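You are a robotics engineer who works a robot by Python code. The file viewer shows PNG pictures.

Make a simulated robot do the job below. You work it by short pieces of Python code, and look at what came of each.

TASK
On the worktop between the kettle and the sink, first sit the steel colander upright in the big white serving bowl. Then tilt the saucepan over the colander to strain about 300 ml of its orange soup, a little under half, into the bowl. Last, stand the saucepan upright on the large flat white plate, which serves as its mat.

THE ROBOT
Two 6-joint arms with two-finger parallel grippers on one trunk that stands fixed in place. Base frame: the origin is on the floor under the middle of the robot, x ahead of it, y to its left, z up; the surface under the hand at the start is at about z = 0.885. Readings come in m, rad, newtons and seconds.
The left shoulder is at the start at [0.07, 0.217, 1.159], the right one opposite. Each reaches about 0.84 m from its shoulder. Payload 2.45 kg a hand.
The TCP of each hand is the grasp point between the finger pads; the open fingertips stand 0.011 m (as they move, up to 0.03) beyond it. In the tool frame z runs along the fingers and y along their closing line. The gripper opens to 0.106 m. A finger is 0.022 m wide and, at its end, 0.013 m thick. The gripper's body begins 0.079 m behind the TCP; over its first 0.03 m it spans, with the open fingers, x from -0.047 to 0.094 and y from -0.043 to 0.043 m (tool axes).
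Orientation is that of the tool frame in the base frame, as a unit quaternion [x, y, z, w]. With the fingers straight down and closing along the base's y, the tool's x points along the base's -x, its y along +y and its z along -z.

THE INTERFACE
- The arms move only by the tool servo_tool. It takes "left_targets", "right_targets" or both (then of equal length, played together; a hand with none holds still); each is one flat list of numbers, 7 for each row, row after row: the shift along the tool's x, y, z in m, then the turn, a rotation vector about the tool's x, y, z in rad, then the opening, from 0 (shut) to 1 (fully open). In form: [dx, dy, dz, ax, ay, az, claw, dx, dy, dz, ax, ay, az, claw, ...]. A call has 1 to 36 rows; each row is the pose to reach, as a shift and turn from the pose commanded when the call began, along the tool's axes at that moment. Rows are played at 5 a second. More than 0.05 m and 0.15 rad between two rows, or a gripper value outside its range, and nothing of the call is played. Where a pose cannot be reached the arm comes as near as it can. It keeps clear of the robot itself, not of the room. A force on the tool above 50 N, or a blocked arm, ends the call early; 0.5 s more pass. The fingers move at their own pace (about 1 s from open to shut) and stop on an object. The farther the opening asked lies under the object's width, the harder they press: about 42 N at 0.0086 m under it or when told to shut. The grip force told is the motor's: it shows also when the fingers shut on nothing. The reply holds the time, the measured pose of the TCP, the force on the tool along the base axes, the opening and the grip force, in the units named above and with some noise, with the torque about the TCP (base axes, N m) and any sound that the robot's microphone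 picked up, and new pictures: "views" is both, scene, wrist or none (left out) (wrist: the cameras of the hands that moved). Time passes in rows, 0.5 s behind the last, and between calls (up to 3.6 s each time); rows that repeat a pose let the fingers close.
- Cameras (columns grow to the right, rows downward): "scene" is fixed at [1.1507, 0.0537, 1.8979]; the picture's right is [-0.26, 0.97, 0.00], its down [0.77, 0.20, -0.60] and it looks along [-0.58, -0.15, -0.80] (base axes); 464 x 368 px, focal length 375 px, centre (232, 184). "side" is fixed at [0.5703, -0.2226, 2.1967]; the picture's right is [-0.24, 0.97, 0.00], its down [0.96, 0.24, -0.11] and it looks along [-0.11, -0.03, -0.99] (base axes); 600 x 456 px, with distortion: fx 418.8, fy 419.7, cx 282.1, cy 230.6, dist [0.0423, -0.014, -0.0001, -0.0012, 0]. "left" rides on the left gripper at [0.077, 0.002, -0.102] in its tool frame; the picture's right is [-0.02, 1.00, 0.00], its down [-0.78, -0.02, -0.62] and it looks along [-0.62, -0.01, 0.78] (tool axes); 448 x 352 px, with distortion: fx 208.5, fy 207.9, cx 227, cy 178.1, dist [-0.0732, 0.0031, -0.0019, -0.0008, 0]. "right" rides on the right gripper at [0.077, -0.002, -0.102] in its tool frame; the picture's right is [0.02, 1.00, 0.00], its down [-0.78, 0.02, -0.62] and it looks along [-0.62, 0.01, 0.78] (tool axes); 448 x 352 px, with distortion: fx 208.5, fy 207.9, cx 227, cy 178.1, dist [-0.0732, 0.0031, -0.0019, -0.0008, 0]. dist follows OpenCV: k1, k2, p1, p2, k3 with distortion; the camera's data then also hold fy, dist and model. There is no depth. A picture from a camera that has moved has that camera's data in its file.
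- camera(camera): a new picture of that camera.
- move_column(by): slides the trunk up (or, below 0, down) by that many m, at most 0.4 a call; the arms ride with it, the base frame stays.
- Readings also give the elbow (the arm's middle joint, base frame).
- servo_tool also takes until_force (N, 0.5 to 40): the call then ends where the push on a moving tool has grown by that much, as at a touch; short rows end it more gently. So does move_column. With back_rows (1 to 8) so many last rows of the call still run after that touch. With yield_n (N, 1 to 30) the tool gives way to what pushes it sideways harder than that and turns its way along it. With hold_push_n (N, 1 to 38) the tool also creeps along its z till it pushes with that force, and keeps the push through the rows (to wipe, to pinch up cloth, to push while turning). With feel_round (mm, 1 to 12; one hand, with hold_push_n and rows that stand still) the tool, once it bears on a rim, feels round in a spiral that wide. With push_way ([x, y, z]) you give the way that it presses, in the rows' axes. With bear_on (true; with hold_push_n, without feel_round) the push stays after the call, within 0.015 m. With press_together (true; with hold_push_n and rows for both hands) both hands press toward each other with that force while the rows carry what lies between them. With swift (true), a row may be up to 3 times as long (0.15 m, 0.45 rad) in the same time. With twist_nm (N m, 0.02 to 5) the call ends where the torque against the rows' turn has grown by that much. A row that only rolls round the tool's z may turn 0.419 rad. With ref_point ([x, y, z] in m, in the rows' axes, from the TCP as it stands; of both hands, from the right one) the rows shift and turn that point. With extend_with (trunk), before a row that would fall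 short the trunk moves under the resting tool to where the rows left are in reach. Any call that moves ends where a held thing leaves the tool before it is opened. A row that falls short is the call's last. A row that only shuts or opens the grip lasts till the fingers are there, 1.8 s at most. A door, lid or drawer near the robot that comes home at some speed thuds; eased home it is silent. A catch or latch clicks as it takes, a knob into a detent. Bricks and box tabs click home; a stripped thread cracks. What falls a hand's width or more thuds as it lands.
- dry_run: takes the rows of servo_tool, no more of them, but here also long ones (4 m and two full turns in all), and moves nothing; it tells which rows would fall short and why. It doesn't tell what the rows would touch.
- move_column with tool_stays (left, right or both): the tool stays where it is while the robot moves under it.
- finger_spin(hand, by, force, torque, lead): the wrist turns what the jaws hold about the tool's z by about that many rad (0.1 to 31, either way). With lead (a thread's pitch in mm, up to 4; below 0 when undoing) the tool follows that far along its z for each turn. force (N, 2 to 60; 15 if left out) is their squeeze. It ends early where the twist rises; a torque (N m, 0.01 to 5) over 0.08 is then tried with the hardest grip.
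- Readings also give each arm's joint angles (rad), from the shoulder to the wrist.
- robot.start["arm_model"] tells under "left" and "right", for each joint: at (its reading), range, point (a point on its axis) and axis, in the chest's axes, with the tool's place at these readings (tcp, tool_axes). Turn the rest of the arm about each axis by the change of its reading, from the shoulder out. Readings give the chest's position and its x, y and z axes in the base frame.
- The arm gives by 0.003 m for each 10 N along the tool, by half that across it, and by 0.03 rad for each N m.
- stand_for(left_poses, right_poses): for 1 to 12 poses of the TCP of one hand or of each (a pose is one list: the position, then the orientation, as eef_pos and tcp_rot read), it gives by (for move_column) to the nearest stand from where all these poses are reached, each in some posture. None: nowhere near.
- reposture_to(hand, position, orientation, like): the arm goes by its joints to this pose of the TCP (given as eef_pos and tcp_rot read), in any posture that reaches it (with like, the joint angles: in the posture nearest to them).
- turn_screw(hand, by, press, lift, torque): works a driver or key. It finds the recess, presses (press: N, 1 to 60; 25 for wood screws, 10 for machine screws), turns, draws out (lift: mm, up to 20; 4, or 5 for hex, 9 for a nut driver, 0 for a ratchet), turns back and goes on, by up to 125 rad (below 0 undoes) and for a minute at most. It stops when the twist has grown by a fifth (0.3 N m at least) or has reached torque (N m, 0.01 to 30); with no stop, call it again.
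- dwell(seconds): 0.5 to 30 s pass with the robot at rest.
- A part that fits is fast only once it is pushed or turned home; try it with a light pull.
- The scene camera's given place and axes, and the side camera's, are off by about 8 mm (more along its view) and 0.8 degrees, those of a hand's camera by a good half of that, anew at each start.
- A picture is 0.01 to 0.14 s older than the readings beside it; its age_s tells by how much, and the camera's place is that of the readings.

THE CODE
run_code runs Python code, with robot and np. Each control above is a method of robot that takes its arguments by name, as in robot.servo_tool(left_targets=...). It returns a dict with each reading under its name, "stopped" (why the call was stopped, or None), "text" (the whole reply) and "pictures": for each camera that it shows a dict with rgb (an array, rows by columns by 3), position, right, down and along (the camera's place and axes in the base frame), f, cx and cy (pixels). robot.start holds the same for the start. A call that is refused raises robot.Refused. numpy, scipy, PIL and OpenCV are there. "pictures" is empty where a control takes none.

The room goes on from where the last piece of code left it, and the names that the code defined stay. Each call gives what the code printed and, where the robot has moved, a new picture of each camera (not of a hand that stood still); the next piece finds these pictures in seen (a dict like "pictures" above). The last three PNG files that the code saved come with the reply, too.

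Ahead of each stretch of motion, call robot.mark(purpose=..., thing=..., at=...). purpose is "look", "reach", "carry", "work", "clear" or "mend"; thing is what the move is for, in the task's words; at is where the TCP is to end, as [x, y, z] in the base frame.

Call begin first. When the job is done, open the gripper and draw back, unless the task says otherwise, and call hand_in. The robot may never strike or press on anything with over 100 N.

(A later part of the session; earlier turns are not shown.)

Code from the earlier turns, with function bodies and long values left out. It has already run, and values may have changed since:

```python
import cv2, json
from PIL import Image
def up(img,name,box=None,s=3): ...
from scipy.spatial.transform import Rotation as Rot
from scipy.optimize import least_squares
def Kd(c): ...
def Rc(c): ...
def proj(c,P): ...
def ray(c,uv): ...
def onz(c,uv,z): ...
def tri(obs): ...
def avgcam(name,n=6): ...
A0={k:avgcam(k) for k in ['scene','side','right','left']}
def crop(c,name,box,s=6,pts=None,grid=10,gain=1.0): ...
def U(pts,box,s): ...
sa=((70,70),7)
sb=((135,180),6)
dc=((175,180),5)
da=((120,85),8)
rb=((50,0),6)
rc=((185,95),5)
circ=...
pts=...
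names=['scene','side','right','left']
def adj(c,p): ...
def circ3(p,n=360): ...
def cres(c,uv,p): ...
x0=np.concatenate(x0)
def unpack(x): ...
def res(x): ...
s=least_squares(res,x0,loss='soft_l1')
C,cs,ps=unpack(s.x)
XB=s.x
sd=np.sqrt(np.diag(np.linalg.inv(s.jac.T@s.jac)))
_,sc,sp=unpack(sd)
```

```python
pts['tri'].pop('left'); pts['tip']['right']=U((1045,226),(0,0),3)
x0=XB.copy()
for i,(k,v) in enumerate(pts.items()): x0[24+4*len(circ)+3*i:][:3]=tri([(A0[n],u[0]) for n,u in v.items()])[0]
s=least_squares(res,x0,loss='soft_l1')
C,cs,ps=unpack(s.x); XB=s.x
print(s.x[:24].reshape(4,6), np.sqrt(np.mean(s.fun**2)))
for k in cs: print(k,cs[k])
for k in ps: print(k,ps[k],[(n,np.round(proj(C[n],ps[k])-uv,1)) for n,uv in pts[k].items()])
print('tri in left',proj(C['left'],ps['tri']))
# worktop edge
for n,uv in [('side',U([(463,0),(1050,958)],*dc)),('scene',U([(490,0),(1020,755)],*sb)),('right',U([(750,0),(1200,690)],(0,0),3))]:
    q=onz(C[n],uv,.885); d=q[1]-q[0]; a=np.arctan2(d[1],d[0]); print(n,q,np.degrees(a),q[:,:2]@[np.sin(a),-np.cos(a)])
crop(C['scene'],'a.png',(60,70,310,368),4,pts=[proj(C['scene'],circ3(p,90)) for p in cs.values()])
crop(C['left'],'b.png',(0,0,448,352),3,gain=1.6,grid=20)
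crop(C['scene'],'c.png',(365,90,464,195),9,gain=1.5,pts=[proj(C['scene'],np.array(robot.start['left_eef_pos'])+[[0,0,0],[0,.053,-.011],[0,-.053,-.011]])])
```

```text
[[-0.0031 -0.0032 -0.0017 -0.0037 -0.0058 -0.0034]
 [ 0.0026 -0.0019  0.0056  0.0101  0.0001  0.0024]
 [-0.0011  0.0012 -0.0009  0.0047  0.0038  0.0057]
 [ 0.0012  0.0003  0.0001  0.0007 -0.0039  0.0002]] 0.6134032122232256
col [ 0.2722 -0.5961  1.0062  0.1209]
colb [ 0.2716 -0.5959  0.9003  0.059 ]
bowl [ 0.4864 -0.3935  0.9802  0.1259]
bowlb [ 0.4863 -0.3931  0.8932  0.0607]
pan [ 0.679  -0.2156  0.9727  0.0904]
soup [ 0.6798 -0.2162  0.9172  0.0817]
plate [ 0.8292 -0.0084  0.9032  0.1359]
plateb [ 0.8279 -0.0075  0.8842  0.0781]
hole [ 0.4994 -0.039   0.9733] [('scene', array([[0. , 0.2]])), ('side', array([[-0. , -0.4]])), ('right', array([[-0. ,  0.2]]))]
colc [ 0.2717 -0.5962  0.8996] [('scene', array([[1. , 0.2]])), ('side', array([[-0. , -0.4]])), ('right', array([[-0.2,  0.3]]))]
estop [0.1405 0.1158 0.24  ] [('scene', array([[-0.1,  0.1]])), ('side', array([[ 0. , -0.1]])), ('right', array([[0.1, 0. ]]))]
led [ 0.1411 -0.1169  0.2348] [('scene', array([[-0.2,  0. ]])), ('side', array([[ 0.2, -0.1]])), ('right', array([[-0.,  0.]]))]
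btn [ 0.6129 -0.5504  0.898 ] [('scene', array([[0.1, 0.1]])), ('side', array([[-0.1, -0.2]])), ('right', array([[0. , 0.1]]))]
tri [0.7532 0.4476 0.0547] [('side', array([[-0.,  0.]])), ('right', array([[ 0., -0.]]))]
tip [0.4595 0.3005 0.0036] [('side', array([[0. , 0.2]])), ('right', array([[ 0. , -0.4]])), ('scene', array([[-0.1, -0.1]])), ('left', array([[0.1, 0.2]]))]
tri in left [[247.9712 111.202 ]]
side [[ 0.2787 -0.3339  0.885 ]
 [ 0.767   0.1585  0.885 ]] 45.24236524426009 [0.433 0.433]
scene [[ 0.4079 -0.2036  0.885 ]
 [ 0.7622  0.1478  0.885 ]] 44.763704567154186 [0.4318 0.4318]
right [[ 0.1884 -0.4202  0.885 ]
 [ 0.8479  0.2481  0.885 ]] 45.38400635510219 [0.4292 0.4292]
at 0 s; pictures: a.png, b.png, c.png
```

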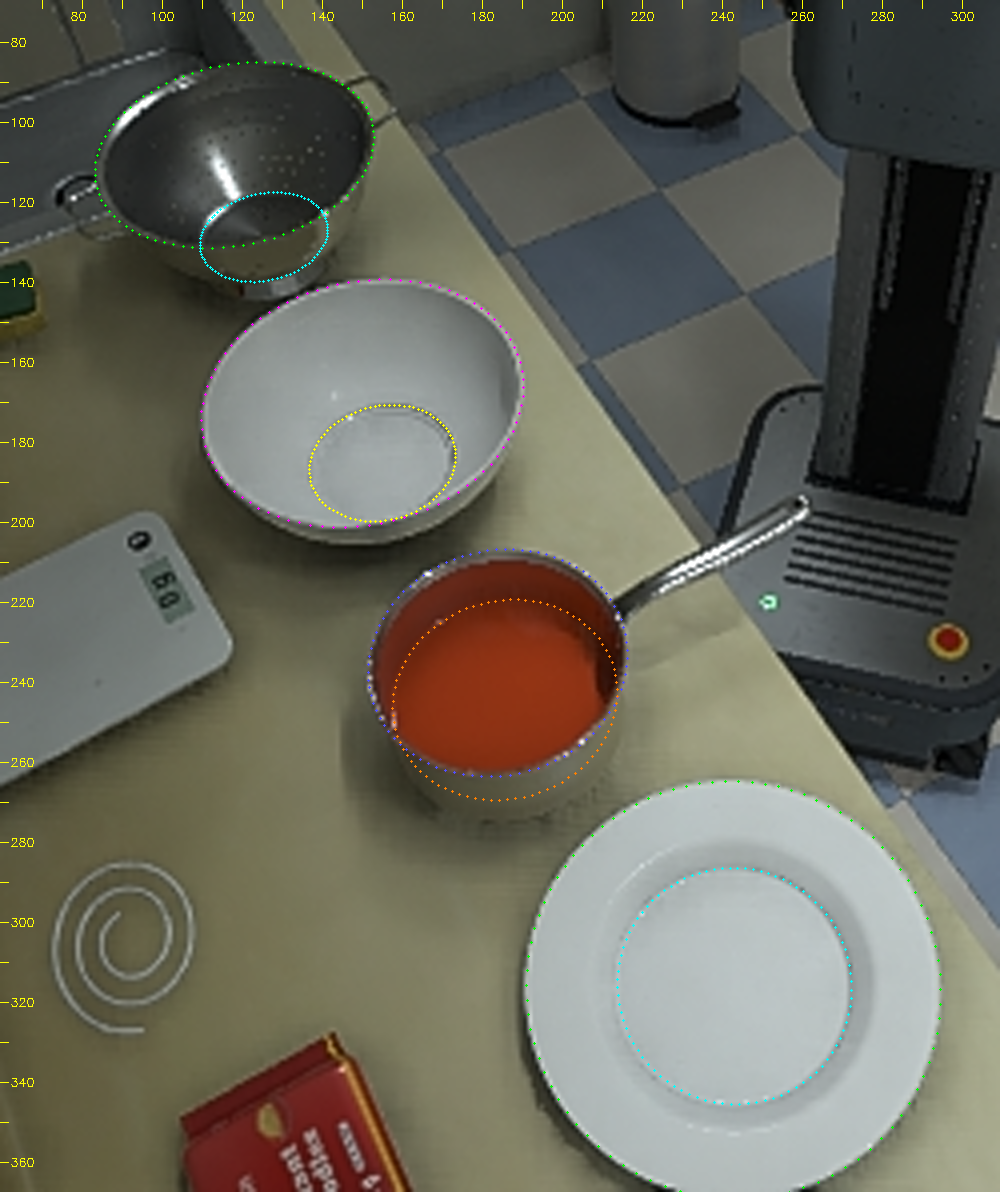

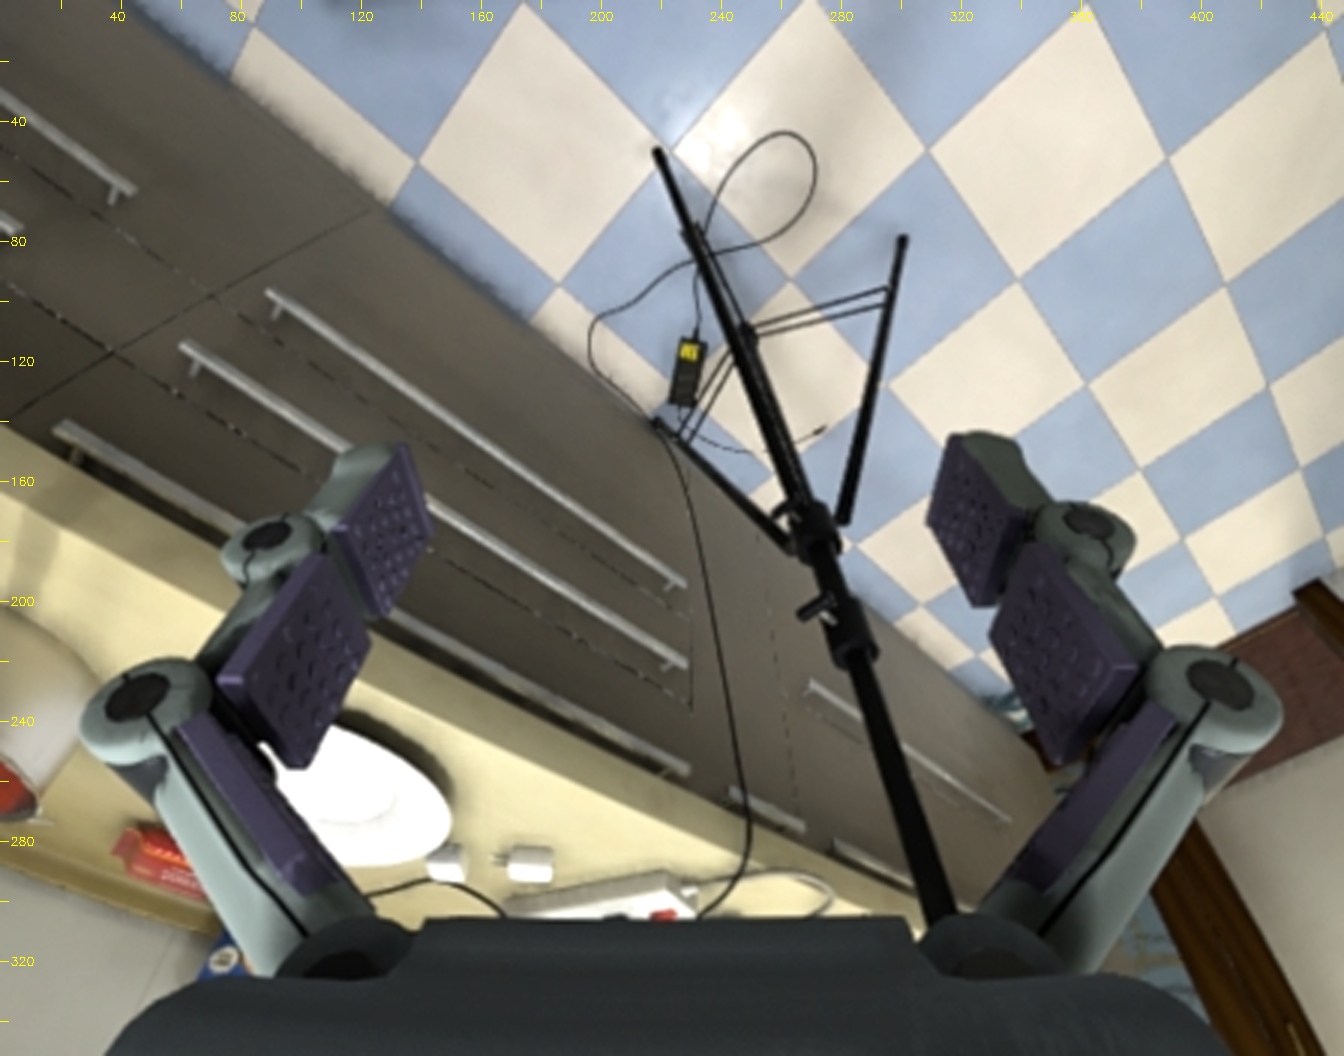

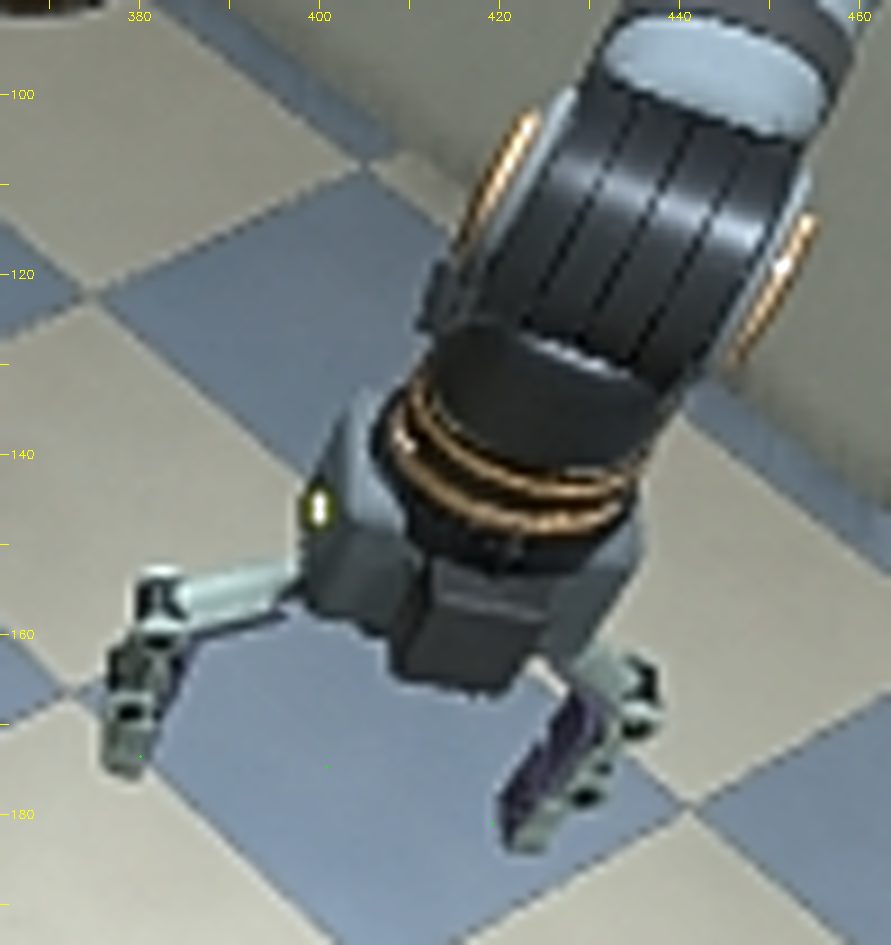

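```python
S0=robot.start
def pose(r,h): return np.array(r[h+'_eef_pos'],float),Rot.from_quat(r[h+'_tcp_rot']).as_matrix()
def camtool(c,p,R):
    c=dict(c); c['position']=R.T@(c['position']-p)
    for k in ['right','down','along']: c[k]=R.T@c[k]
    return c
def camworld(ct,p,R,rgb=None):
    c=dict(ct); c['position']=R@ct['position']+p
    for k in ['right','down','along']: c[k]=R@ct[k]
    if rgb is not None: c['rgb']=rgb
    return c
CT={h:camtool(C[h],*pose(S0,h)) for h in ['left','right']}
def onplane(c,uv,n,d):
    r=ray(c,uv); n=np.array(n,float); t=(d-c['position']@n)/(r@n); return c['position']+r*t[:,None]
print(onplane(CT['left'],U([(407,444),(434,527),(385,618),(345,535),(333,555),(372,643),(305,768),(238,682)],(0,0),3),[0,1,0],-.053))
print(onplane(CT['left'],U([(950,436),(927,518),(976,606),(1013,522),(1027,543),(990,631),(1058,764),(1122,668)],(0,0),3),[0,1,0],.053))
AM=S0['arm_model']
CH=np.array(S0['chest position']); CA=np.array(S0['chest axes'])
def fk(h,q,dz=0,full=False):
    m=AM[h]; R=np.eye(3); t=np.zeros(3); P=[]
    for i in range(7):
        p=np.array(m['point'][i]); P.append(R@p+t)
        if i==2: continue
        a=np.array(m['axis'][i]); Ri=Rot.from_rotvec(a/np.linalg.norm(a)*(q[i]-m['at'][i])).as_matrix()
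        t=t+R@(p-Ri@p); R=R@Ri
    p=R@np.array(m['tcp'])+t; Rt=R@np.array(m['tool_axes']).T
    o=CH+[0,0,dz]
    if full: return np.array(P+[p])@CA+o
    return CA.T@p+o, CA.T@Rt
idx=[0,1,3,4,5,6]
def ik(h,p,R,q0,dz=0):
    rg=np.array(AM[h]['range'])[idx]
    def f(x):
        q=np.zeros(7);q[idx]=x; pp,RR=fk(h,q,dz)
        return np.r_[pp-p,0.3*Rot.from_matrix(RR@R.T).as_rotvec()]
    s=least_squares(f,np.clip(np.array(q0)[idx],rg[:,0]+1e-4,rg[:,1]-1e-4),bounds=(rg[:,0],rg[:,1]),xtol=1e-6,ftol=1e-8,max_nfev=60)
    q=np.zeros(7);q[idx]=s.x
    return q,np.linalg.norm(s.fun),np.min(np.minimum(s.x-rg[:,0],rg[:,1]-s.x))
for h in ['left','right']: print(fk(h,S0[h+'_joint angles']))
# colander handles, inner rim
print(onz(C['right'],U([(243,600),(240,680),(385,777),(445,738),(930,40)],*rb),1.0)-[*cs['col'][:2],0])
print(onz(C['scene'],U([(535,155),(582,138),(620,195),(582,220)],*sa),1.0)-[*cs['col'][:2],0])
q=onz(C['right'],U([(108,150),(110,280),(150,400),(290,605),(520,737),(640,745),(870,635),(980,400),(972,250)],*rb),1.006)-cs['col'][:3]
print(np.linalg.norm(q[:,:2],axis=1))
cc=cs['col']
prof=[(0.114,1.004),(0.111,.98),(0.103,.955),(0.088,.93),(0.06,.902),(0.06,.882)]
crop(C['scene'],'a.png',(70,75,165,155),11,gain=1.7,pts=[proj(C['scene'],circ3([cc[0],cc[1],z,r],120)) for r,z in prof])
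crop(C['scene'],'b.png',(70,75,165,155),11,gain=2.0)
```

```text
[[ 0.0165 -0.053   0.0008]
 [-0.0038 -0.053   0.0005]
 [-0.0027 -0.053  -0.0274]
 [ 0.0167 -0.053  -0.028 ]
 [ 0.0165 -0.053  -0.0327]
 [-0.0025 -0.053  -0.0335]
 [-0.0011 -0.053  -0.0583]
 [ 0.0184 -0.053  -0.0586]]
[[ 0.0148  0.053   0.0028]
 [-0.0056  0.053   0.0031]
 [-0.0042  0.053  -0.0253]
 [ 0.0159  0.053  -0.0265]
 [ 0.0158  0.053  -0.0318]
 [-0.0038  0.053  -0.0318]
 [-0.0033  0.053  -0.0579]
 [ 0.0178  0.053  -0.058 ]]
(array([0.4   , 0.3368, 1.0756]), array([[-1.    ,  0.0007,  0.0005],
       [ 0.0007,  1.    ,  0.0008],
       [-0.0005,  0.0008, -1.    ]]))
(array([ 0.2985, -0.4607,  1.2645]), array([[-1.    , -0.0012,  0.0014],
       [-0.0012,  1.    ,  0.0007],
       [-0.0014,  0.0007, -1.    ]]))
[[ 0.0686 -0.105   1.    ]
 [ 0.0934 -0.1147  1.    ]
 [ 0.1256 -0.0777  1.    ]
 [ 0.1121 -0.0543  1.    ]
 [-0.0658  0.1033  1.    ]]
[[-0.1079  0.0581  1.    ]
 [-0.1269  0.0768  1.    ]
 [-0.089   0.1131  1.    ]
 [-0.066   0.1013  1.    ]]
[0.1099 0.111  0.1098 0.1108 0.1123 0.1114 0.1117 0.1154 0.1153]
at 0 s; pictures: a.png, b.png
```

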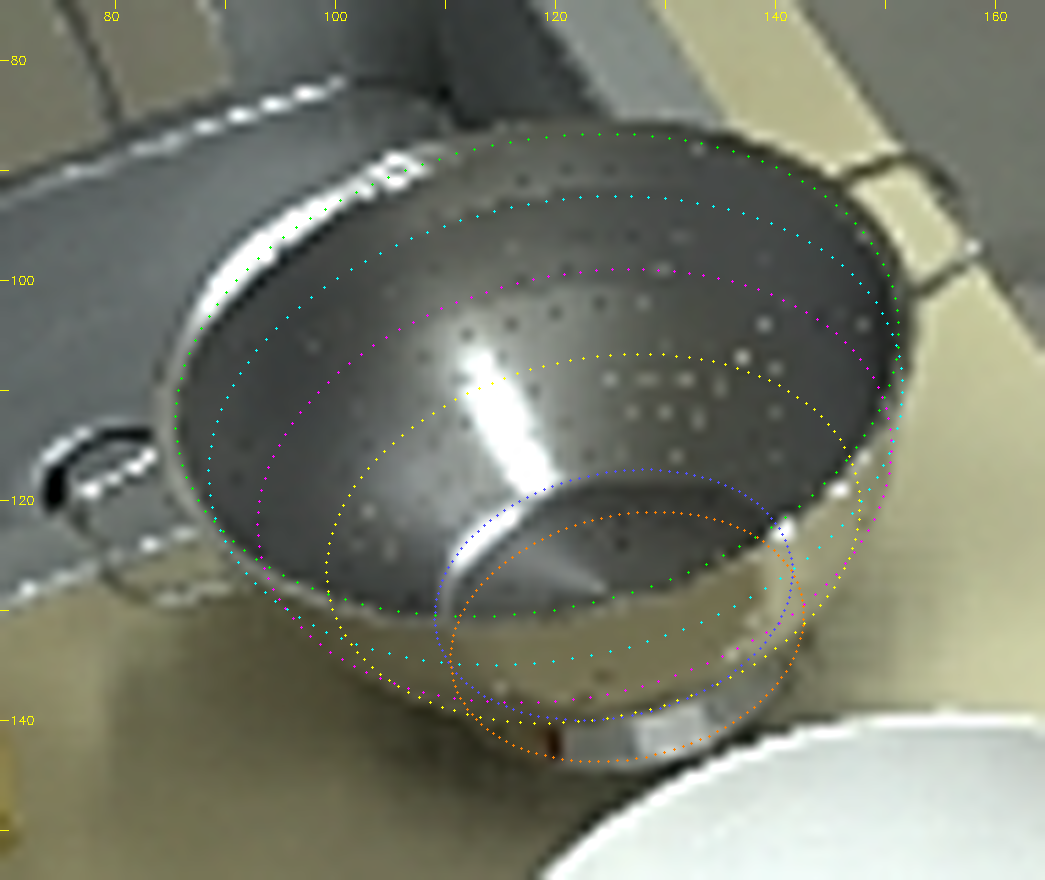

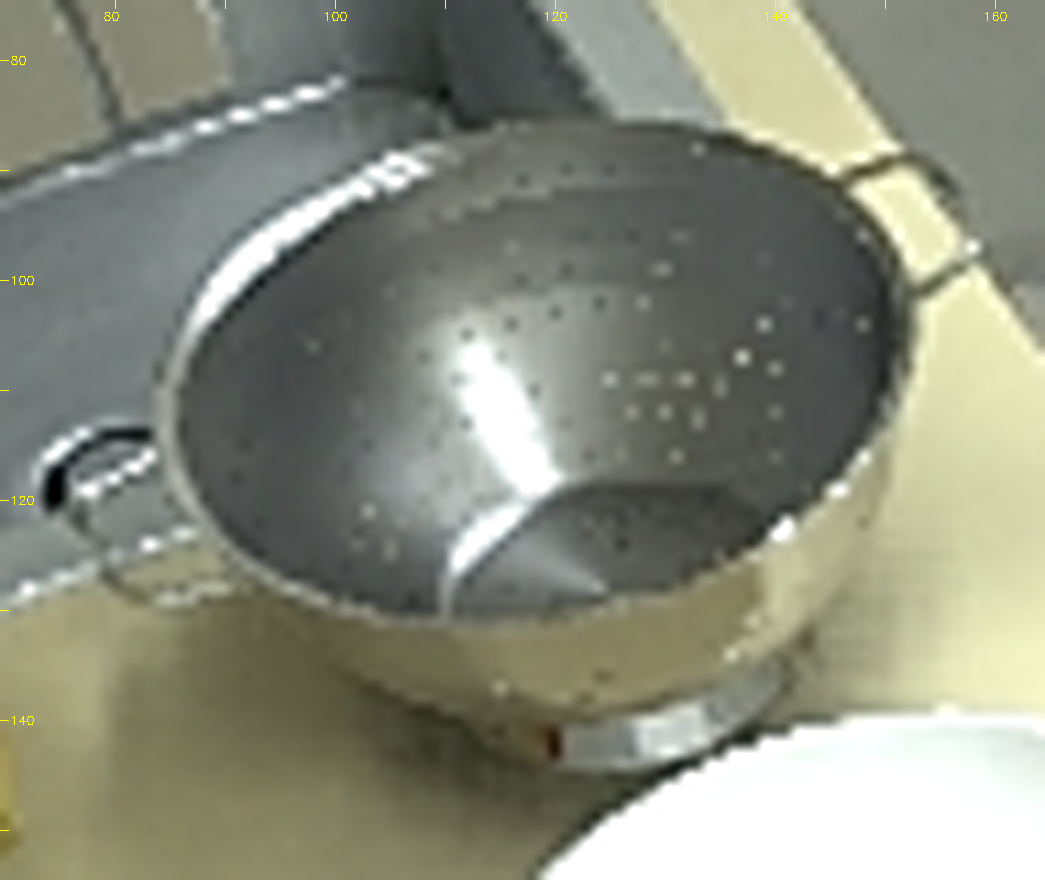

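```python
Z=np.array([0,0,1.])
def hv(a): a=np.radians(a); return np.array([np.cos(a),np.sin(a),0.])
def RV(ax,deg): return Rot.from_rotvec(np.array(ax,float)*np.radians(deg)).as_matrix()
Rdown=np.diag([-1.,1,-1])
eh=hv(135.5); eu=hv(45.5)
pc=cs['pan'][:3].copy()
q=onplane(C['scene'],U([(480,257),(520,226),(560,202),(600,180),(650,152),(700,124),(748,97)],*sb),eu,pc@eu)
print(np.c_[(q-pc)@eh,q[:,2]])
q=onplane(C['right'],U([(865,467),(920,437),(980,408),(1047,380)],*rc),eu,pc@eu)
print(np.c_[(q-pc)@eh,q[:,2]])
def colpose(c,ang,tilt,r=.109,z=.995):
    R=RV(Z,ang-90)@RV([1,0,0],-tilt)@Rdown
    return np.array([c[0],c[1],z])+r*hv(ang),R
for ang in [90,100,180]:
    q=S0['right_joint angles']
    for c,z in [(cs['col'],1.1),(cs['col'],.995),(cs['col'],1.13),(cs['bowl'],1.13),(cs['bowl'],1.0)]:
        p,R=colpose(c,ang,20,z=z); q,e,m=ik('right',p,R,q); print(ang,p,q,round(e,4),round(m,2),fk('right',q,full=True)[3])
print(R)
def Rgrip(yaw,pitch):
    e=hv(yaw); a=np.radians(pitch); z=-e*np.cos(a)-Z*np.sin(a); x=-e*np.sin(a)+Z*np.cos(a); return np.c_[x,np.cross(z,x),z]
rng=np.random.default_rng(0)
def allik(h,p,R,dz=0,n=25):
    rg=np.array(AM[h]['range']); out=[]
    for i in range(n):
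        q,e,m=ik(h,p,R,rng.uniform(rg[:,0],rg[:,1]),dz)
        if e<1e-3 and not any(np.abs(q-o[0]).max()<.05 for o in out): out.append((q,round(m,2),fk(h,q,dz,True)[3]))
    return out
pg=pc+eh*.14; pg[2]=.965
for pit in [20,35,60]:
  for flip in [0,180]:
    print(pit,flip)
    for o in allik('left',pg,Rgrip(135.5,pit)@RV(Z,flip)): print('   ',*o)
```

```text
[[0.0968 0.9514]
 [0.1196 0.961 ]
 [0.1423 0.9644]
 [0.1652 0.966 ]
 [0.1941 0.9684]
 [0.2233 0.9709]
 [0.2518 0.9734]]
[[0.1595 0.9636]
 [0.1898 0.9643]
 [0.2205 0.9672]
 [0.2521 0.9729]]
90 [ 0.2722 -0.4871  1.1   ] [ 0.3722  1.8833  0.      2.0876  1.7071 -2.0071  0.4196] 0.0792 0.0 [ 0.0643 -0.5005  1.2553]
90 [ 0.2722 -0.4871  0.995 ] [ 0.1068  1.6087  0.      2.1693  1.3862 -2.0071  0.5581] 0.0998 0.0 [ 0.0983 -0.5147  1.1737]
90 [ 0.2722 -0.4871  1.13  ] [ 0.4316  1.9528  0.      2.0541  1.7705 -2.0071  0.3637] 0.0693 0.0 [ 0.0505 -0.4935  1.2725]
90 [ 0.4864 -0.2845  1.13  ] [ 0.0025  2.5656  0.      2.0136  2.2821 -1.1247  0.3222] 0.1142 0.0 [ 0.099  -0.3794  1.409 ]
90 [ 0.4864 -0.2845  1.    ] [-0.2625  2.5656  0.      2.1011  2.0924 -0.8712  0.5378] 0.0959 0.0 [ 0.1633 -0.3794  1.3927]
100 [ 0.2533 -0.4887  1.1   ] [ 0.4214  1.8979  0.      2.1362  1.7342 -2.0071  0.288 ] 0.1008 0.0 [ 0.0579 -0.4992  1.2587]
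100 [ 0.2533 -0.4887  0.995 ] [ 0.1111  1.6183  0.      2.2383  1.3882 -2.0071  0.4581] 0.123 0.0 [ 0.0979 -0.5146  1.1766]
100 [ 0.2533 -0.4887  1.13  ] [ 0.4869  1.9665  0.      2.0966  1.7972 -2.0071  0.2235] 0.0901 0.0 [ 0.0425 -0.492   1.2745]
100 [ 0.4674 -0.2861  1.13  ] [ 0.0592  2.5656  0.      2.0792  2.2501 -1.1061  0.1986] 0.0974 0.0 [ 0.0848 -0.3794  1.4102]
100 [ 0.4674 -0.2861  1.    ] [-0.2212  2.5656  0.      2.1746  2.0216 -0.8495  0.4536] 0.0791 0.0 [ 0.1536 -0.3794  1.3963]
180 [ 0.1632 -0.5961  1.1   ] [ 0.4105  1.7926  0.      0.553   1.6674 -2.0071 -2.5778] 0.1837 0.0 [ 0.0711 -0.5077  1.2311]
180 [ 0.1632 -0.5961  0.995 ] [-0.6759  1.6735  0.      0.0349  2.5981 -1.957  -3.002 ] 0.1969 0.0 [ 0.1122 -0.5134  1.1646]
180 [ 0.1632 -0.5961  1.13  ] [ 0.4531  1.8436  0.      0.6797  1.6894 -2.0071 -2.4537] 0.176 0.0 [ 0.0615 -0.5039  1.2444]
180 [ 0.3774 -0.3935  1.13  ] [ 0.6315  1.5711  0.      2.0981  1.7214 -1.8684 -1.0241] 0.029 0.14 [ 0.0939 -0.5149  1.1768]
180 [ 0.3774 -0.3935  1.    ] [ 0.1968  1.5713  0.      2.1918  1.4942 -1.578  -0.9447] 0.0674 0.32 [ 0.099  -0.5149  1.1652]
[[-0.     -0.9397  0.342 ]
 [-1.      0.     -0.    ]
 [ 0.     -0.342  -0.9397]]
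20 0
20 180
35 0
35 180
60 0
60 180
at 0 s; pictures: none, as the robot has not moved
```

```python
for h in ['left','right']:
    print(h); print((fk(h,np.zeros(7),full=True)-CH)@CA.T); p,R=fk(h,np.zeros(7)); print(CA@R)
    for i in idx:
        q=np.zeros(7); q[i]=.1; print(i,CA@Rot.from_matrix(fk(h,q)[1]@R.T).as_rotvec()*10)
```

```text
left
[[ 0.0681  0.1481  0.0005]
 [ 0.0681  0.2171  0.0005]
 [ 0.0683  0.217  -0.0888]
 [ 0.0982  0.2169 -0.2971]
 [ 0.0689  0.2169 -0.4003]
 [ 0.0693  0.2169 -0.6195]
 [ 0.0694  0.2168 -0.6745]
 [ 0.0697  0.2167 -0.8365]]
[[-1.      0.0001  0.0017]
 [ 0.0001  1.     -0.0004]
 [-0.0017 -0.0004 -1.    ]]
0 [ 0.     -1.      0.0004]
1 [ 1.     -0.      0.0016]
3 [-0.     -1.      0.0004]
4 [-0.0017  0.0004  1.    ]
5 [-0.0001 -1.      0.0004]
6 [-0.0017  0.0004  1.    ]
right
[[ 0.0681 -0.1472  0.0006]
 [ 0.0681 -0.2162  0.0006]
 [ 0.0683 -0.2163 -0.0887]
 [ 0.0982 -0.2163 -0.297 ]
 [ 0.0688 -0.2164 -0.4002]
 [ 0.0691 -0.2165 -0.6195]
 [ 0.0691 -0.2165 -0.6745]
 [ 0.0694 -0.2166 -0.8365]]
[[-1.     -0.0001  0.0017]
 [-0.0001  1.     -0.0005]
 [-0.0017 -0.0005 -1.    ]]
0 [ 0.     -1.      0.0004]
1 [-1.     -0.     -0.0016]
3 [ 0.0001 -1.      0.0005]
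4 [ 0.0016 -0.0005 -1.    ]
5 [ 0.0001 -1.      0.0006]
6 [ 0.0017 -0.0005 -1.    ]
at 0 s; pictures: none, as the robot has not moved
```

```python
def Ry(a): c,s=np.cos(a),np.sin(a); return np.array([[c,0,s],[0,1,0],[-s,0,c]])
def Rx(a): c,s=np.cos(a),np.sin(a); return np.array([[1,0,0],[0,c,-s],[0,s,c]])
def Rz(a): c,s=np.cos(a),np.sin(a); return np.array([[c,-s,0],[s,c,0],[0,0,1]])
va=np.array([.0296,0,-.2976]); vb=np.array([-.0296,0,-.3224]); la,lb=np.linalg.norm(va),np.linalg.norm(vb)
off=np.arctan2(.0296,.2976)+np.arctan2(.0296,.3224)
RG=np.array(AM['left']['range'])
wrap=lambda a:(a+np.pi)%(2*np.pi)-np.pi
def cik(h,p,R,dz=0):
    s=1 if h=='left' else -1
    w=p-.217*R[:,2]-np.array([.07,s*.217,1.159+dz]); d=np.linalg.norm(w)
    c=(d*d-la*la-lb*lb)/(2*la*lb)
    if abs(c)>1: return []
    q4=np.arccos(c)+off; v=va+Ry(-q4)@vb
    sn=-s*w[1]/v[2]
    if abs(sn)>1: return []
    out=[]
    for b,q2 in enumerate([np.arcsin(sn),np.pi-np.arcsin(sn)]):
        u=Rx(s*q2)@v
        q1=wrap(np.arctan2(w[2],w[0])-np.arctan2(u[2],u[0])-.9)+.9
        M=(Ry(-q1)@Rx(s*q2)@Ry(-q4)).T@R@Rdown
        for k,sg in enumerate([1,-1]):
            be=sg*np.arccos(np.clip(M[2,2],-1,1))
            al=np.arctan2(sg*M[1,2],sg*M[0,2]); ga=np.arctan2(sg*M[2,1],-sg*M[2,0])
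            q=np.array([q1,q2,0,q4,s*al,-be,s*ga])
            out.append(((b,k),q,np.min(np.minimum(q-RG[:,0],RG[:,1]-q)[idx])))
    return out
def ok(h,p,R,dz): return [(b,np.round(q[idx],2).tolist(),round(float(m),2)) for b,q,m in cik(h,p,R,dz) if m>-0.02]
for h in ['left','right']: print(ok(h,*pose(S0,h),0))
print('pan grasp')
for h in ['left','right']:
  for dz in [-.2,0,.1,.2,.3]:
    for pit in [0,15,25,35,45,60,75,90]:
        o=ok(h,pg,Rgrip(135.5,pit),dz)
        if o: print(h,dz,pit,o)
print('col')
for dz in [0,.1,.2,.3]:
  for ang in [-90,0,20,45,70,90,110,165,180]:
    oo=[]
    for c,z in [(cs['col'],.995),(cs['col'],1.13),(cs['bowl'],1.13),(cs['bowl'],1.0)]:
        oo.append([(b,m) for b,q,m in ok('right',*colpose(c,ang,20,z=z),dz)])
    print(dz,ang,oo)
```

```text
[((1, 0), [-0.0, 2.41, 2.03, 2.35, -1.23, 0.32], 0.16)]
[((1, 0), [0.49, 2.19, 1.65, 2.23, -2.01, 0.07], -0.0)]
pan grasp
left 0.2 0 [((0, 0), [0.12, -0.4, 1.09, 1.59, -0.66, 1.04], 0.0), ((0, 1), [0.12, -0.4, 1.09, -1.55, 0.66, -2.1], 0.0)]
left 0.3 15 [((0, 0), [0.26, -0.35, 0.77, 1.54, -0.51, 1.03], 0.05), ((0, 1), [0.26, -0.35, 0.77, -1.6, 0.51, -2.11], 0.05)]
left 0.3 25 [((0, 0), [0.22, -0.39, 0.94, 0.91, -0.49, 1.61], 0.01), ((0, 1), [0.22, -0.39, 0.94, -2.23, 0.49, -1.54], 0.01)]
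right 0.1 75 [((0, 0), [0.57, -0.4, 1.49, -0.58, -1.88, -2.41], -0.0)]
right 0.2 75 [((0, 0), [0.46, -0.35, 1.34, -0.52, -1.64, -2.31], 0.05)]
right 0.2 90 [((0, 0), [0.61, -0.22, 1.18, -0.19, -1.8, -2.28], 0.18)]
right 0.3 60 [((0, 0), [0.34, -0.39, 1.12, -0.82, -1.19, -2.09], 0.02)]
right 0.3 75 [((0, 0), [0.46, -0.29, 1.05, -0.47, -1.37, -2.2], 0.11)]
right 0.3 90 [((0, 0), [0.62, -0.19, 0.86, -0.15, -1.49, -2.24], 0.21)]
col
0 -90 [[], [], [((1, 0), 0.07)], [((1, 0), 0.14)]]
0 0 [[((1, 0), 0.4)], [((1, 0), 0.14)], [], []]
0 20 [[((1, 0), 0.36)], [((1, 0), 0.18)], [], []]
0 45 [[], [((1, 0), 0.09)], [], []]
0 70 [[], [], [], []]
0 90 [[], [], [], []]
0 110 [[], [], [], []]
0 165 [[], [], [], []]
0 180 [[], [], [], []]
0.1 -90 [[], [], [((1, 0), 0.14)], [((0, 0), 0.02), ((1, 0), 0.02)]]
0.1 0 [[((1, 0), 0.39)], [((1, 0), 0.32)], [], []]
0.1 20 [[((1, 0), 0.56)], [((1, 0), 0.3)], [], []]
0.1 45 [[], [], [], []]
0.1 70 [[], [], [], []]
0.1 90 [[], [], [], []]
0.1 110 [[], [], [], []]
0.1 165 [[], [], [], []]
0.1 180 [[], [], [], []]
0.2 -90 [[((0, 0), 0.31)], [], [((1, 0), 0.07)], [((0, 0), 0.21)]]
0.2 0 [[((0, 0), 0.06), ((1, 0), -0.02)], [((1, 0), 0.49)], [], []]
0.2 20 [[((0, 0), 0.07), ((1, 0), 0.17)], [((1, 0), 0.53)], [], [((0, 0), 0.19)]]
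0.2 45 [[((0, 0), 0.24), ((1, 0), 0.41)], [], [], [((0, 0), -0.0)]]
0.2 70 [[], [], [], []]
0.2 90 [[], [], [], [((0, 0), -0.0)]]
0.2 110 [[], [], [], [((0, 0), 0.05)]]
0.2 165 [[], [], [], []]
0.2 180 [[], [], [], []]
0.3 -90 [[], [((0, 0), 0.29)], [((0, 0), 0.16)], [((0, 0), 0.42)]]
0.3 0 [[((0, 0), 0.31)], [((0, 0), -0.01), ((1, 0), 0.14)], [], []]
0.3 20 [[((0, 0), 0.26)], [((0, 0), 0.01), ((1, 0), 0.32)], [((0, 0), 0.07)], []]
0.3 45 [[((0, 0), 0.3)], [((0, 0), 0.3), ((1, 0), 0.64)], [], [((0, 0), 0.32)]]
0.3 70 [[((0, 0), 0.52), ((1, 0), 0.03), ((1, 1), 0.03)], [], [], [((0, 0), 0.23)]]
0.3 90 [[], [], [], [((0, 0), 0.27)]]
0.3 110 [[], [], [], [((0, 0), 0.34)]]
0.3 165 [[], [], [], [((0, 0), 0.46), ((1, 0), -0.01)]]
0.3 180 [[], [], [], [((0, 0), 0.52), ((0, 1), 0.09), ((1, 0), 0.09)]]
at 0 s; pictures: none, as the robot has not moved
```

```python
eU=hv(45); eW=hv(-45)
p,e=tri([(C['scene'],U((150,118),*sa)[0]),(C['side'],U((165,857),*dc)[0])]); print('cupboard corner',p,e,p@eU,p@eW)
def best(h,poses,dz):
    out={}
    sols=[{b:(q,m) for b,q,m in cik(h,p,R,dz)} for p,R in poses]
    if not all(sols): return out
    for b in sols[0]:
        Q=np.array([s[b][0] for s in sols]); m=min(s[b][1] for s in sols)
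        if m>0 and (len(Q)<2 or np.abs(np.diff(Q,axis=0)).max()<1.0):
            out[b]=(m,np.abs(Q[:,1]-np.pi/2).min(),Q[:,3].min()-off,np.abs(Q[:,5]).min())
    return out
def colpath(a0,a1,tilt,flip):
    P=[]
    c0,c1=cs['col'],cs['bowl']
    for t,z in [(0,.995),(0,1.04),(.1,1.08),(.3,1.11),(.5,1.115),(.7,1.115),(.85,1.11),(1,1.07),(1,1.005)]:
        p,R=colpose(c0*(1-t)+c1*t,a0*(1-t)+a1*t,tilt,z=z+.005); P.append((p,R@RV(Z,flip)))
    return P
for dz in [0,.05,.1,.15,.2,.25,.3]:
    L=[]
    for a0 in range(-180,180,15):
        if abs(wrap(np.radians(a0+42)))<.45 or abs(wrap(np.radians(a0-138)))<.45: continue
        for da_ in range(-90,91,15):
            for flip in [0,180]:
                for b,v in best('right',colpath(a0,a0+da_,20,flip),dz).items():
                    L.append((min(v[0]*2,v[1],v[2],v[3]),a0,a0+da_,flip,b,np.round(v,2).tolist()))
    L.sort(reverse=True); print(dz,len(L))
    for bb in [0,1]:
        for l in [l for l in L if l[4][0]==bb][:4]: print('   ',l)
```

```text
cupboard corner [ 0.7162 -0.3078  1.4939] [array([0.3, 0. ]), array([-0.3,  0.1])] 0.28877222051962403 0.7240883916192443
0 6
    (np.float64(0.12721909019515598), -75, -105, 180, (1, 0), [0.06, 0.31, 0.29, 1.36])
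    (np.float64(0.12431970858323371), -75, -90, 180, (1, 0), [0.06, 0.31, 0.29, 1.39])
    (np.float64(0.12431970858323371), -75, -90, 0, (1, 0), [0.06, 0.31, 0.29, 1.39])
    (np.float64(0.019067186831238647), -15, -105, 180, (1, 0), [0.01, 0.4, 0.25, 1.36])
0.05 8
    (np.float64(0.332920946532802), -15, -105, 180, (1, 0), [0.17, 0.37, 0.45, 1.25])
    (np.float64(0.28605289899046404), -75, -105, 180, (1, 0), [0.16, 0.29, 0.39, 1.25])
    (np.float64(0.21990320577530387), -75, -90, 180, (1, 0), [0.11, 0.29, 0.39, 1.29])
    (np.float64(0.21990320577530387), -75, -90, 0, (1, 0), [0.11, 0.29, 0.39, 1.29])
0.1 8
    (np.float64(0.3663271346547612), -15, -105, 180, (1, 0), [0.18, 0.37, 0.54, 1.12])
    (np.float64(0.18187675762066458), -75, -105, 180, (1, 0), [0.13, 0.18, 0.37, 1.12])
    (np.float64(0.07257684494538719), 0, -90, 180, (1, 0), [0.04, 0.51, 0.52, 1.19])
    (np.float64(0.07257684494538719), 0, -90, 0, (1, 0), [0.04, 0.51, 0.52, 1.19])
0.15 2
    (np.float64(0.015762903991279664), -75, -105, 180, (0, 0), [0.01, 0.05, 0.24, 1.67])
    (np.float64(0.1439254203022955), -15, -105, 180, (1, 0), [0.07, 0.38, 0.58, 0.98])
0.2 0
0.25 0
0.3 3
    (np.float64(0.08754399964925774), 0, -90, 180, (0, 0), [0.04, 0.74, 0.34, 1.61])
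    (np.float64(0.08754399964925774), 0, -90, 0, (0, 0), [0.04, 0.74, 0.34, 1.61])
    (np.float64(0.08389312906848279), 60, 135, 0, (0, 0), [0.04, 0.23, 1.54, 1.56])
at 0 s; pictures: none, as the robot has not moved
```

```python
# pan frame: origin rim centre, x along the handle, z up
def panT(c,yaw): return np.array(c,float),RV(Z,yaw)
def gripT(s=.135,al=37,slope=6,zc=-.009,z0=.012):
    a=np.radians(al)
    z=np.array([-np.cos(a),-np.sin(a),0]); y=np.array([0,0,-1.]); R=np.c_[np.cross(y,z),y,z]
    R=RV([0,1,0],-slope)@R
    return np.array([s,0,zc])-z0*R[:,2],R
def mul(A,B): return A[0]+A[1]@B[0],A[1]@B[1]
def inv(A): return -A[1].T@A[0],A[1].T
G=gripT(); T0=panT([*pc[:2],.976],135.5)
g=mul(T0,G); print(g)
for dz in [.1,.15,.2,.25,.3]:
    print(dz,ok('right',*g,dz),'| pre',ok('right',g[0]-.07*g[1][:,2],g[1],dz),'| up',ok('right',g[0]+.07*Z,g[1],dz))
bc=cs['bowl'][:3]
def pourT(yaw,beta,th,lip):
    # beta: azimuth of the lip in the pan frame (90 = gripper's side, 180 = forward, 270 = far side)
    l=hv(beta); R=RV(Z,yaw)@RV(np.cross(Z,l),th)
    return np.array(lip)-R@(l*.088),R
for dz in [.2,.25,.3]:
    print('dz',dz)
    for beta in [90,110,135,160,180,225,250,270]:
        L=[]
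        for yaw in range(90,250,10):
            d=hv(yaw+beta)
            P=[mul(pourT(yaw,beta,th,[bc[0],bc[1],z]+d*0.0),G) for th,z in [(0,1.13),(15,1.12),(35,1.10),(52,1.08)]]
            for b,v in best('right',P,dz).items():
                if b[0]==0: L.append((yaw,b[1],round(float(v[0]),2),round(float(v[3]),2)))
        print('  ',beta,L)
    for yaw in range(140,215,10):
        print('  plate',yaw,[ok('right',*mul(panT([*cs['plate'][:2],z],yaw),G),dz) for z in [.985,1.05]])
```

```text
(array([ 0.5708, -0.1194,  0.968 ]), array([[-0.1329, -0.0746,  0.9883],
       [-0.9891,  0.0733, -0.1275],
       [-0.0629, -0.9945, -0.0835]]))
0.1 [] | pre [] | up []
0.15 [] | pre [] | up []
0.2 [((0, 0), [-0.19, -0.38, 1.54, -2.71, -0.19, 0.84], 0.02), ((0, 1), [-0.19, -0.38, 1.54, 0.44, 0.19, -2.3], 0.02)] | pre [] | up []
0.25 [((0, 0), [-0.12, -0.31, 1.32, -2.8, -0.34, 1.01], 0.06), ((0, 1), [-0.12, -0.31, 1.32, 0.34, 0.34, -2.13], 0.09)] | pre [((0, 1), [-0.36, -0.4, 1.53, 0.03, 0.35, -1.91], -0.0)] | up [((0, 0), [-0.21, -0.41, 1.62, -2.62, -0.14, 0.72], -0.01), ((0, 1), [-0.21, -0.41, 1.62, 0.52, 0.14, -2.42], -0.01)]
0.3 [((0, 0), [-0.02, -0.26, 1.05, -2.85, -0.51, 1.12], 0.01), ((0, 1), [-0.02, -0.26, 1.05, 0.29, 0.51, -2.02], 0.14)] | pre [((0, 1), [-0.26, -0.33, 1.28, 0.14, 0.5, -1.94], 0.07)] | up [((0, 0), [-0.15, -0.34, 1.42, -2.78, -0.28, 0.95], 0.06), ((0, 1), [-0.15, -0.34, 1.42, 0.37, 0.28, -2.19], 0.06)]
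dz 0.2
   90 []
   110 []
   135 []
   160 []
   180 []
   225 []
   250 []
   270 []
  plate 140 [[], []]
  plate 150 [[], []]
  plate 160 [[((0, 0), [0.34, -0.37, 0.92, 2.43, -0.2, 1.97], 0.03), ((0, 1), [0.34, -0.37, 0.92, -0.71, 0.2, -1.17], 0.03)], []]
  plate 170 [[((0, 0), [0.33, -0.26, 1.0, 1.7, -0.36, 2.77], 0.14), ((0, 1), [0.33, -0.26, 1.0, -1.44, 0.36, -0.38], 0.14)], [((0, 0), [0.27, -0.31, 1.27, 1.09, -0.39, -2.91], 0.09), ((0, 1), [0.27, -0.31, 1.27, -2.05, 0.39, 0.23], 0.09)]]
  plate 180 [[((0, 0), [0.38, -0.14, 0.96, 1.63, -0.58, 2.92], 0.08), ((0, 1), [0.38, -0.14, 0.96, -1.51, 0.58, -0.22], 0.26)], [((0, 0), [0.32, -0.17, 1.24, 1.27, -0.6, -2.96], 0.04), ((0, 1), [0.32, -0.17, 1.24, -1.87, 0.6, 0.18], 0.24)]]
  plate 190 [[((0, 0), [0.5, -0.03, 0.79, 1.7, -0.81, 2.9], 0.11), ((0, 1), [0.5, -0.03, 0.79, -1.44, 0.81, -0.25], 0.15)], [((0, 1), [0.43, -0.04, 1.11, -1.69, 0.81, 0.1], 0.15)]]
  plate 200 [[], []]
  plate 210 [[], []]
dz 0.25
   90 [(150, 0, 0.11, 0.37), (150, 1, 0.18, 0.37)]
   110 [(150, 0, 0.01, 0.38)]
   135 []
   160 []
   180 []
   225 []
   250 []
   270 []
  plate 140 [[], []]
  plate 150 [[], []]
  plate 160 [[((0, 0), [0.51, -0.32, 0.51, 2.87, -0.43, 1.59], -0.01), ((0, 1), [0.51, -0.32, 0.51, -0.27, 0.43, -1.55], 0.08)], [((0, 0), [0.32, -0.39, 1.0, 2.18, -0.16, 2.2], 0.02), ((0, 1), [0.32, -0.39, 1.0, -0.96, 0.16, -0.94], 0.02)]]
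  plate 170 [[((0, 0), [0.44, -0.23, 0.66, 2.24, -0.45, 2.24], 0.18), ((0, 1), [0.44, -0.23, 0.66, -0.91, 0.45, -0.9], 0.18)], [((0, 0), [0.31, -0.27, 1.07, 1.55, -0.35, 2.92], 0.08), ((0, 1), [0.31, -0.27, 1.07, -1.6, 0.35, -0.22], 0.13)]]
  plate 180 [[((0, 0), [0.5, -0.12, 0.6, 1.99, -0.64, 2.51], 0.28), ((0, 1), [0.5, -0.12, 0.6, -1.15, 0.64, -0.63], 0.28)], [((0, 0), [0.36, -0.15, 1.04, 1.54, -0.58, 3.02], -0.02), ((0, 1), [0.36, -0.15, 1.04, -1.6, 0.58, -0.12], 0.26)]]
  plate 190 [[], [((0, 0), [0.48, -0.03, 0.88, 1.63, -0.8, 2.98], 0.02), ((0, 1), [0.48, -0.03, 0.88, -1.51, 0.8, -0.16], 0.16)]]
  plate 200 [[], [((0, 0), [0.73, 0.05, 0.45, 1.74, -1.05, 2.81], 0.19)]]
  plate 210 [[], []]
dz 0.3
   90 [(90, 0, 0.01, 0.97), (120, 0, 0.02, 0.25), (140, 1, 0.12, 0.11), (150, 1, 0.08, 0.23), (160, 0, 0.01, 0.46), (170, 0, 0.01, 0.8)]
   110 [(130, 1, 0.05, 0.11), (140, 1, 0.3, 0.12), (150, 0, 0.17, 0.27), (150, 1, 0.17, 0.27), (160, 0, 0.0, 0.55)]
   135 []
   160 []
   180 []
   225 []
   250 []
   270 []
  plate 140 [[], []]
  plate 150 [[], []]
  plate 160 [[], [((0, 0), [0.44, -0.34, 0.67, 2.77, -0.34, 1.67], 0.07), ((0, 1), [0.44, -0.34, 0.67, -0.37, 0.34, -1.47], 0.07)]]
  plate 170 [[], [((0, 0), [0.4, -0.24, 0.79, 2.08, -0.41, 2.39], 0.17), ((0, 1), [0.4, -0.24, 0.79, -1.06, 0.41, -0.75], 0.17)]]
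  plate 180 [[], [((0, 0), [0.45, -0.13, 0.74, 1.87, -0.61, 2.65], 0.27), ((0, 1), [0.45, -0.13, 0.74, -1.27, 0.61, -0.49], 0.27)]]
  plate 190 [[], [((0, 0), [0.63, -0.03, 0.45, 1.89, -0.85, 2.62], 0.37), ((0, 1), [0.63, -0.03, 0.45, -1.26, 0.85, -0.52], 0.11)]]
  plate 200 [[], []]
  plate 210 [[], []]
at 0 s; pictures: none, as the robot has not moved
```

```python
c0,c1=cs['col'],cs['bowl']
angs=list(range(-100,181,10))
for dz,br in [(.305,(0,0)),(0,(1,0))]:
  for tilt in [15,20,25]:
    print('dz',dz,'tilt',tilt); print('         ',' '.join('%4d'%a for a in angs))
    for t,z in [(0,1.07),(0,.995),(.15,1.07),(.33,1.115),(.55,1.115),(.8,1.115),(1,1.07),(1,1.005)]:
        row=[]
        for a in angs:
            s={b:(q,m) for b,q,m in cik('right',*colpose(c0*(1-t)+c1*t,a,tilt,z=z+.005),dz)}
            row.append('%4d'%(100*s[br][1]) if s and s[br][1]>-.1 else '   .')
        print('%.2f %.2f'%(t,z),' '.join(row))
```

```text
.    .    .    .    .
0.15 1.07   47   51   38   32   29   27   24   21   18   16   13   12   12   13   15   21   31   53    .    .    .    .    .    .    .    .    .    .    .
0.33 1.11    .   43   32   22   16   13   10    7    4    1    0   -3   -5   -6   -6   -4    0    8   28    .    .    .    .    .    .    .    .    .    .
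0.55 1.11    .   27   25   16   12   10    8    6    4    1   -1   -4   -7    .    .    .    .    .   -8   -1   13   24    .    .    .    .    .    .    .
0.80 1.11   -5   17   17   12   11   12   13   13   12    9    5    1   -2   -6   -9    .    .    .    .    .   -8   -3    7   22    .    .    .    .    .
1.00 1.07   -4   19   24   25   31    .    .    .    .    .    .    .   23   15   10    7    4    3    3    4    6    8   11   16   25   33   32    .    .
1.00 1.00    7   31   43    .    .    .    .    .    .    .    .    .    .   41   31   26   23   22   22   23   25   27   31   35   42   48   48   49   54
dz 0.305 tilt 20
          -100  -90  -80  -70  -60  -50  -40  -30  -20  -10    0   10   20   30   40   50   60   70   80   90  100  110  120  130  140  150  160  170  180
0.00 1.07   44    .    .    .    .    .    .   27   18   13   11   10   10   13   18   29   53    .    .    .    .    .    .    .    .    .    .    .    .
0.00 0.99    .    .    .    .    .    .    .    .    .   38   31   27   26   26   28   32   40   51   52    .    .    .    .    .    .    .    .    .    .
0.15 1.07   54   36   30    .    .    .    .   22   15   11    7    5    3    3    5    9   16   30    .    .    .    .    .    .    .    .    .    .    .
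0.33 1.11    .   37   21   14   11   10    8    5    1   -2   -5   -9    .    .    .    .   -9   -3    9   30    .    .    .    .    .    .    .    .    .
0.55 1.11   18   31   17   11    9   10   10    8    4    0   -4   -8    .    .    .    .    .    .    .   -6    4   21    .    .    .    .    .    .    .
0.80 1.11    0   23   13   10   12    .    .    .    .    .    8    1   -3   -8    .    .    .    .    .   -9   -6   -2    6   18    .    .    .    .    .
1.00 1.07    0   25   23   29    .    .    .    .    .    .    .    .    .   18   10    6    4    3    5    7   10   13   17   21   30   28   28    .    .
1.00 1.00   14   40    .    .    .    .    .    .    .    .    .    .    .    .   34   26   22   21   22   25   28   32   37   42   47   44   44   46   51
dz 0.305 tilt 25
          -100  -90  -80  -70  -60  -50  -40  -30  -20  -10    0   10   20   30   40   50   60   70   80   90  100  110  120  130  140  150  160  170  180
0.00 1.07    .    .    .    .    .    .    .    .    .   11    6    3    2    3    6   13   27    .    .    .    .    .    .    .    .    .    .    .    .
0.00 0.99    .    .    .    .    .    .    .    .    .    .   31   23   20   19   20   24   30   39   54   35    .    .    .    .    .    .    .    .    .
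0.15 1.07   36    .    .    .    .    .    .    .    .   10    3    0   -2   -3   -2    0    5   15   34    .    .    .    .    .    .    .    .    .    .
0.33 1.11   43   23   13    .    .    .    .    .    4   -3   -8    .    .    .    .    .    .    .   -2   17    .    .    .    .    .    .    .    .    .
0.55 1.11   24   23   11    9    .    .    .    .    .    5   -3   -9    .    .    .    .    .    .    .   -8    0   19    .    .    .    .    .    .    .
0.80 1.11    7   19   10   11    .    .    .    .    .    .    .    7   -3   -8    .    .    .    .   -9   -5   -1    2    8   15    .    .    .    .    .
1.00 1.07    7   24   24    .    .    .    .    .    .    .    .    .    .    .   11    6    4    4    7   11   16   20   24   29   29   25   24    .    .
1.00 1.00   22   40    .    .    .    .    .    .    .    .    .    .    .    .    .   27   22   21   23   27   32   35   41   49   45   41   41   43   42
dz 0 tilt 15
          -100  -90  -80  -70  -60  -50  -40  -30  -20  -10    0   10   20   30   40   50   60   70   80   90  100  110  120  130  140  150  160  170  180
0.00 1.07    .    .    8   12   14   16   19   21   23   25   26   25   22   15    .    .    .    .    .    .    .    .    .    .    .    .    .    .    .
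0.00 0.99    .    .    .   24   29   32   34   36   38   39   38   35   27    .    .    .    .    .    .    .    .    .    .    .    .    .    .    .    .
0.15 1.07    .    .   11   17   19   20   23   25   28   31   33   33   35   37   34   25   -2    .    .    .    .    .    .    .    .    .    .    .    .
0.33 1.11    .    8   14   15   14   14   15   18   18   15   13   11   10    9   10   12   17   25   34    8    .    .    .    .    .    .    .    .    .
0.55 1.11    0   22   23   22   19   17   13    8    4    0   -2   -5   -8    .    .    .    .    .   -5    3   18   30    .    .    .    .    .    .    .
0.80 1.11   -3   23   22   12    5    0   -3   -6    .    .    .    .    .    .    .    .    .    .    .    .    .    .   -3   21   25    .    .    .    .
1.00 1.07   -5   21    8    0   -7    .    .    .    .    .    .    .    .    .    .    .    .    .    .    .    .    .    .    .    4   23    .    .    .
1.00 1.00   -6   21   10    0   -7    .    .    .    .    .    .    .    .    .    .    .    .    .    .    .    .    .    .    .   19    .    .    .    .
dz 0 tilt 20
          -100  -90  -80  -70  -60  -50  -40  -30  -20  -10    0   10   20   30   40   50   60   70   80   90  100  110  120  130  140  150  160  170  180
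0.00 1.07    .    2    4    .    .    2    8   13   18   21   24   25   24   20    9    .    .    .    .    .    .    .    .    .    .    .    .    .    .
0.00 0.99    .    .   19   21   21   23   26   30   34   36   38   38   35   25    .    .    .    .    .    .    .    .    .    .    .    .    .    .    .
0.15 1.07    .    2    9    9    8    9   12   16   20   25   27   26   27   30   35   31   17    .    .    .    .    .    .    .    .    .    .    .    .
0.33 1.11   -7    7    8    4    0   -2    0    4   10   11    8    6    5    4    4    5    9   16   29   19    .    .    .    .    .    .    .    .    .
0.55 1.11    4   18   16   11    5   -1   -6   -2    1   -2   -5   -9    .    .    .    .    .    .    .   -6    9   25    .    .    .    .    .    .    .
0.80 1.11    0   25   11    1   -8    .    .    .    .    .    .    .    .    .    .    .    .    .    .    .    .    .    .   19    8    .    .    .    .
1.00 1.07    0   11   -1    .    .    .    .    .    .    .    .    .    .    .    .    .    .    .    .    .    .    .    .    .    2   17    .    .    .
1.00 1.00    0   13    0    .    .    .    .    .    .    .    .    .    .    .    .    .    .    .    .    .    .    .    .    .   13    .    .    .    .
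dz 0 tilt 25
          -100  -90  -80  -70  -60  -50  -40  -30  -20  -10    0   10   20   30   40   50   60   70   80   90  100  110  120  130  140  150  160  170  180
0.00 1.07   -7    .    .    .    .    .    .    0    9   15   19   22   23   22   16   -3    .    .    .    .    .    .    .    .    .    .    .    .    .
0.00 0.99    .   12    .    .    .    .   -2   19   26   31   35   37   37   33   19    .    .    .    .    .    .    .    .    .    .    .    .    .    .
0.15 1.07    .    3    0    .    .    .    .    2   10   17   21   21   21   23   26   33   25    .    .    .    .    .    .    .    .    .    .    .    .
0.33 1.11   -2    3   -2    .    .    .    .    .   -5    4    5    2    0    0   -1    0    1    7   19   27    .    .    .    .    .    .    .    .    .
0.55 1.11    9   13    7   -4    .    .    .    .    .   -5   -8    .    .    .    .    .    .    .    .    .    0   20    .    .    .    .    .    .    .
0.80 1.11    5   15    0    .    .    .    .    .    .    .    .    .    .    .    .    .    .    .    .    .    .    .    .   15    .    .    .    .    .
1.00 1.07    4    2    .    .    .    .    .    .    .    .    .    .    .    .    .    .    .    .    .    .    .    .    .    .    0   10    .    .    .
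1.00 1.00    7    2    .    .    .    .    .    .    .    .    .    .    .    .    .    .    .    .    .    .    .    .    .    .    7    .    .    .    .
at 0 s; pictures: none, as the robot has not moved
```

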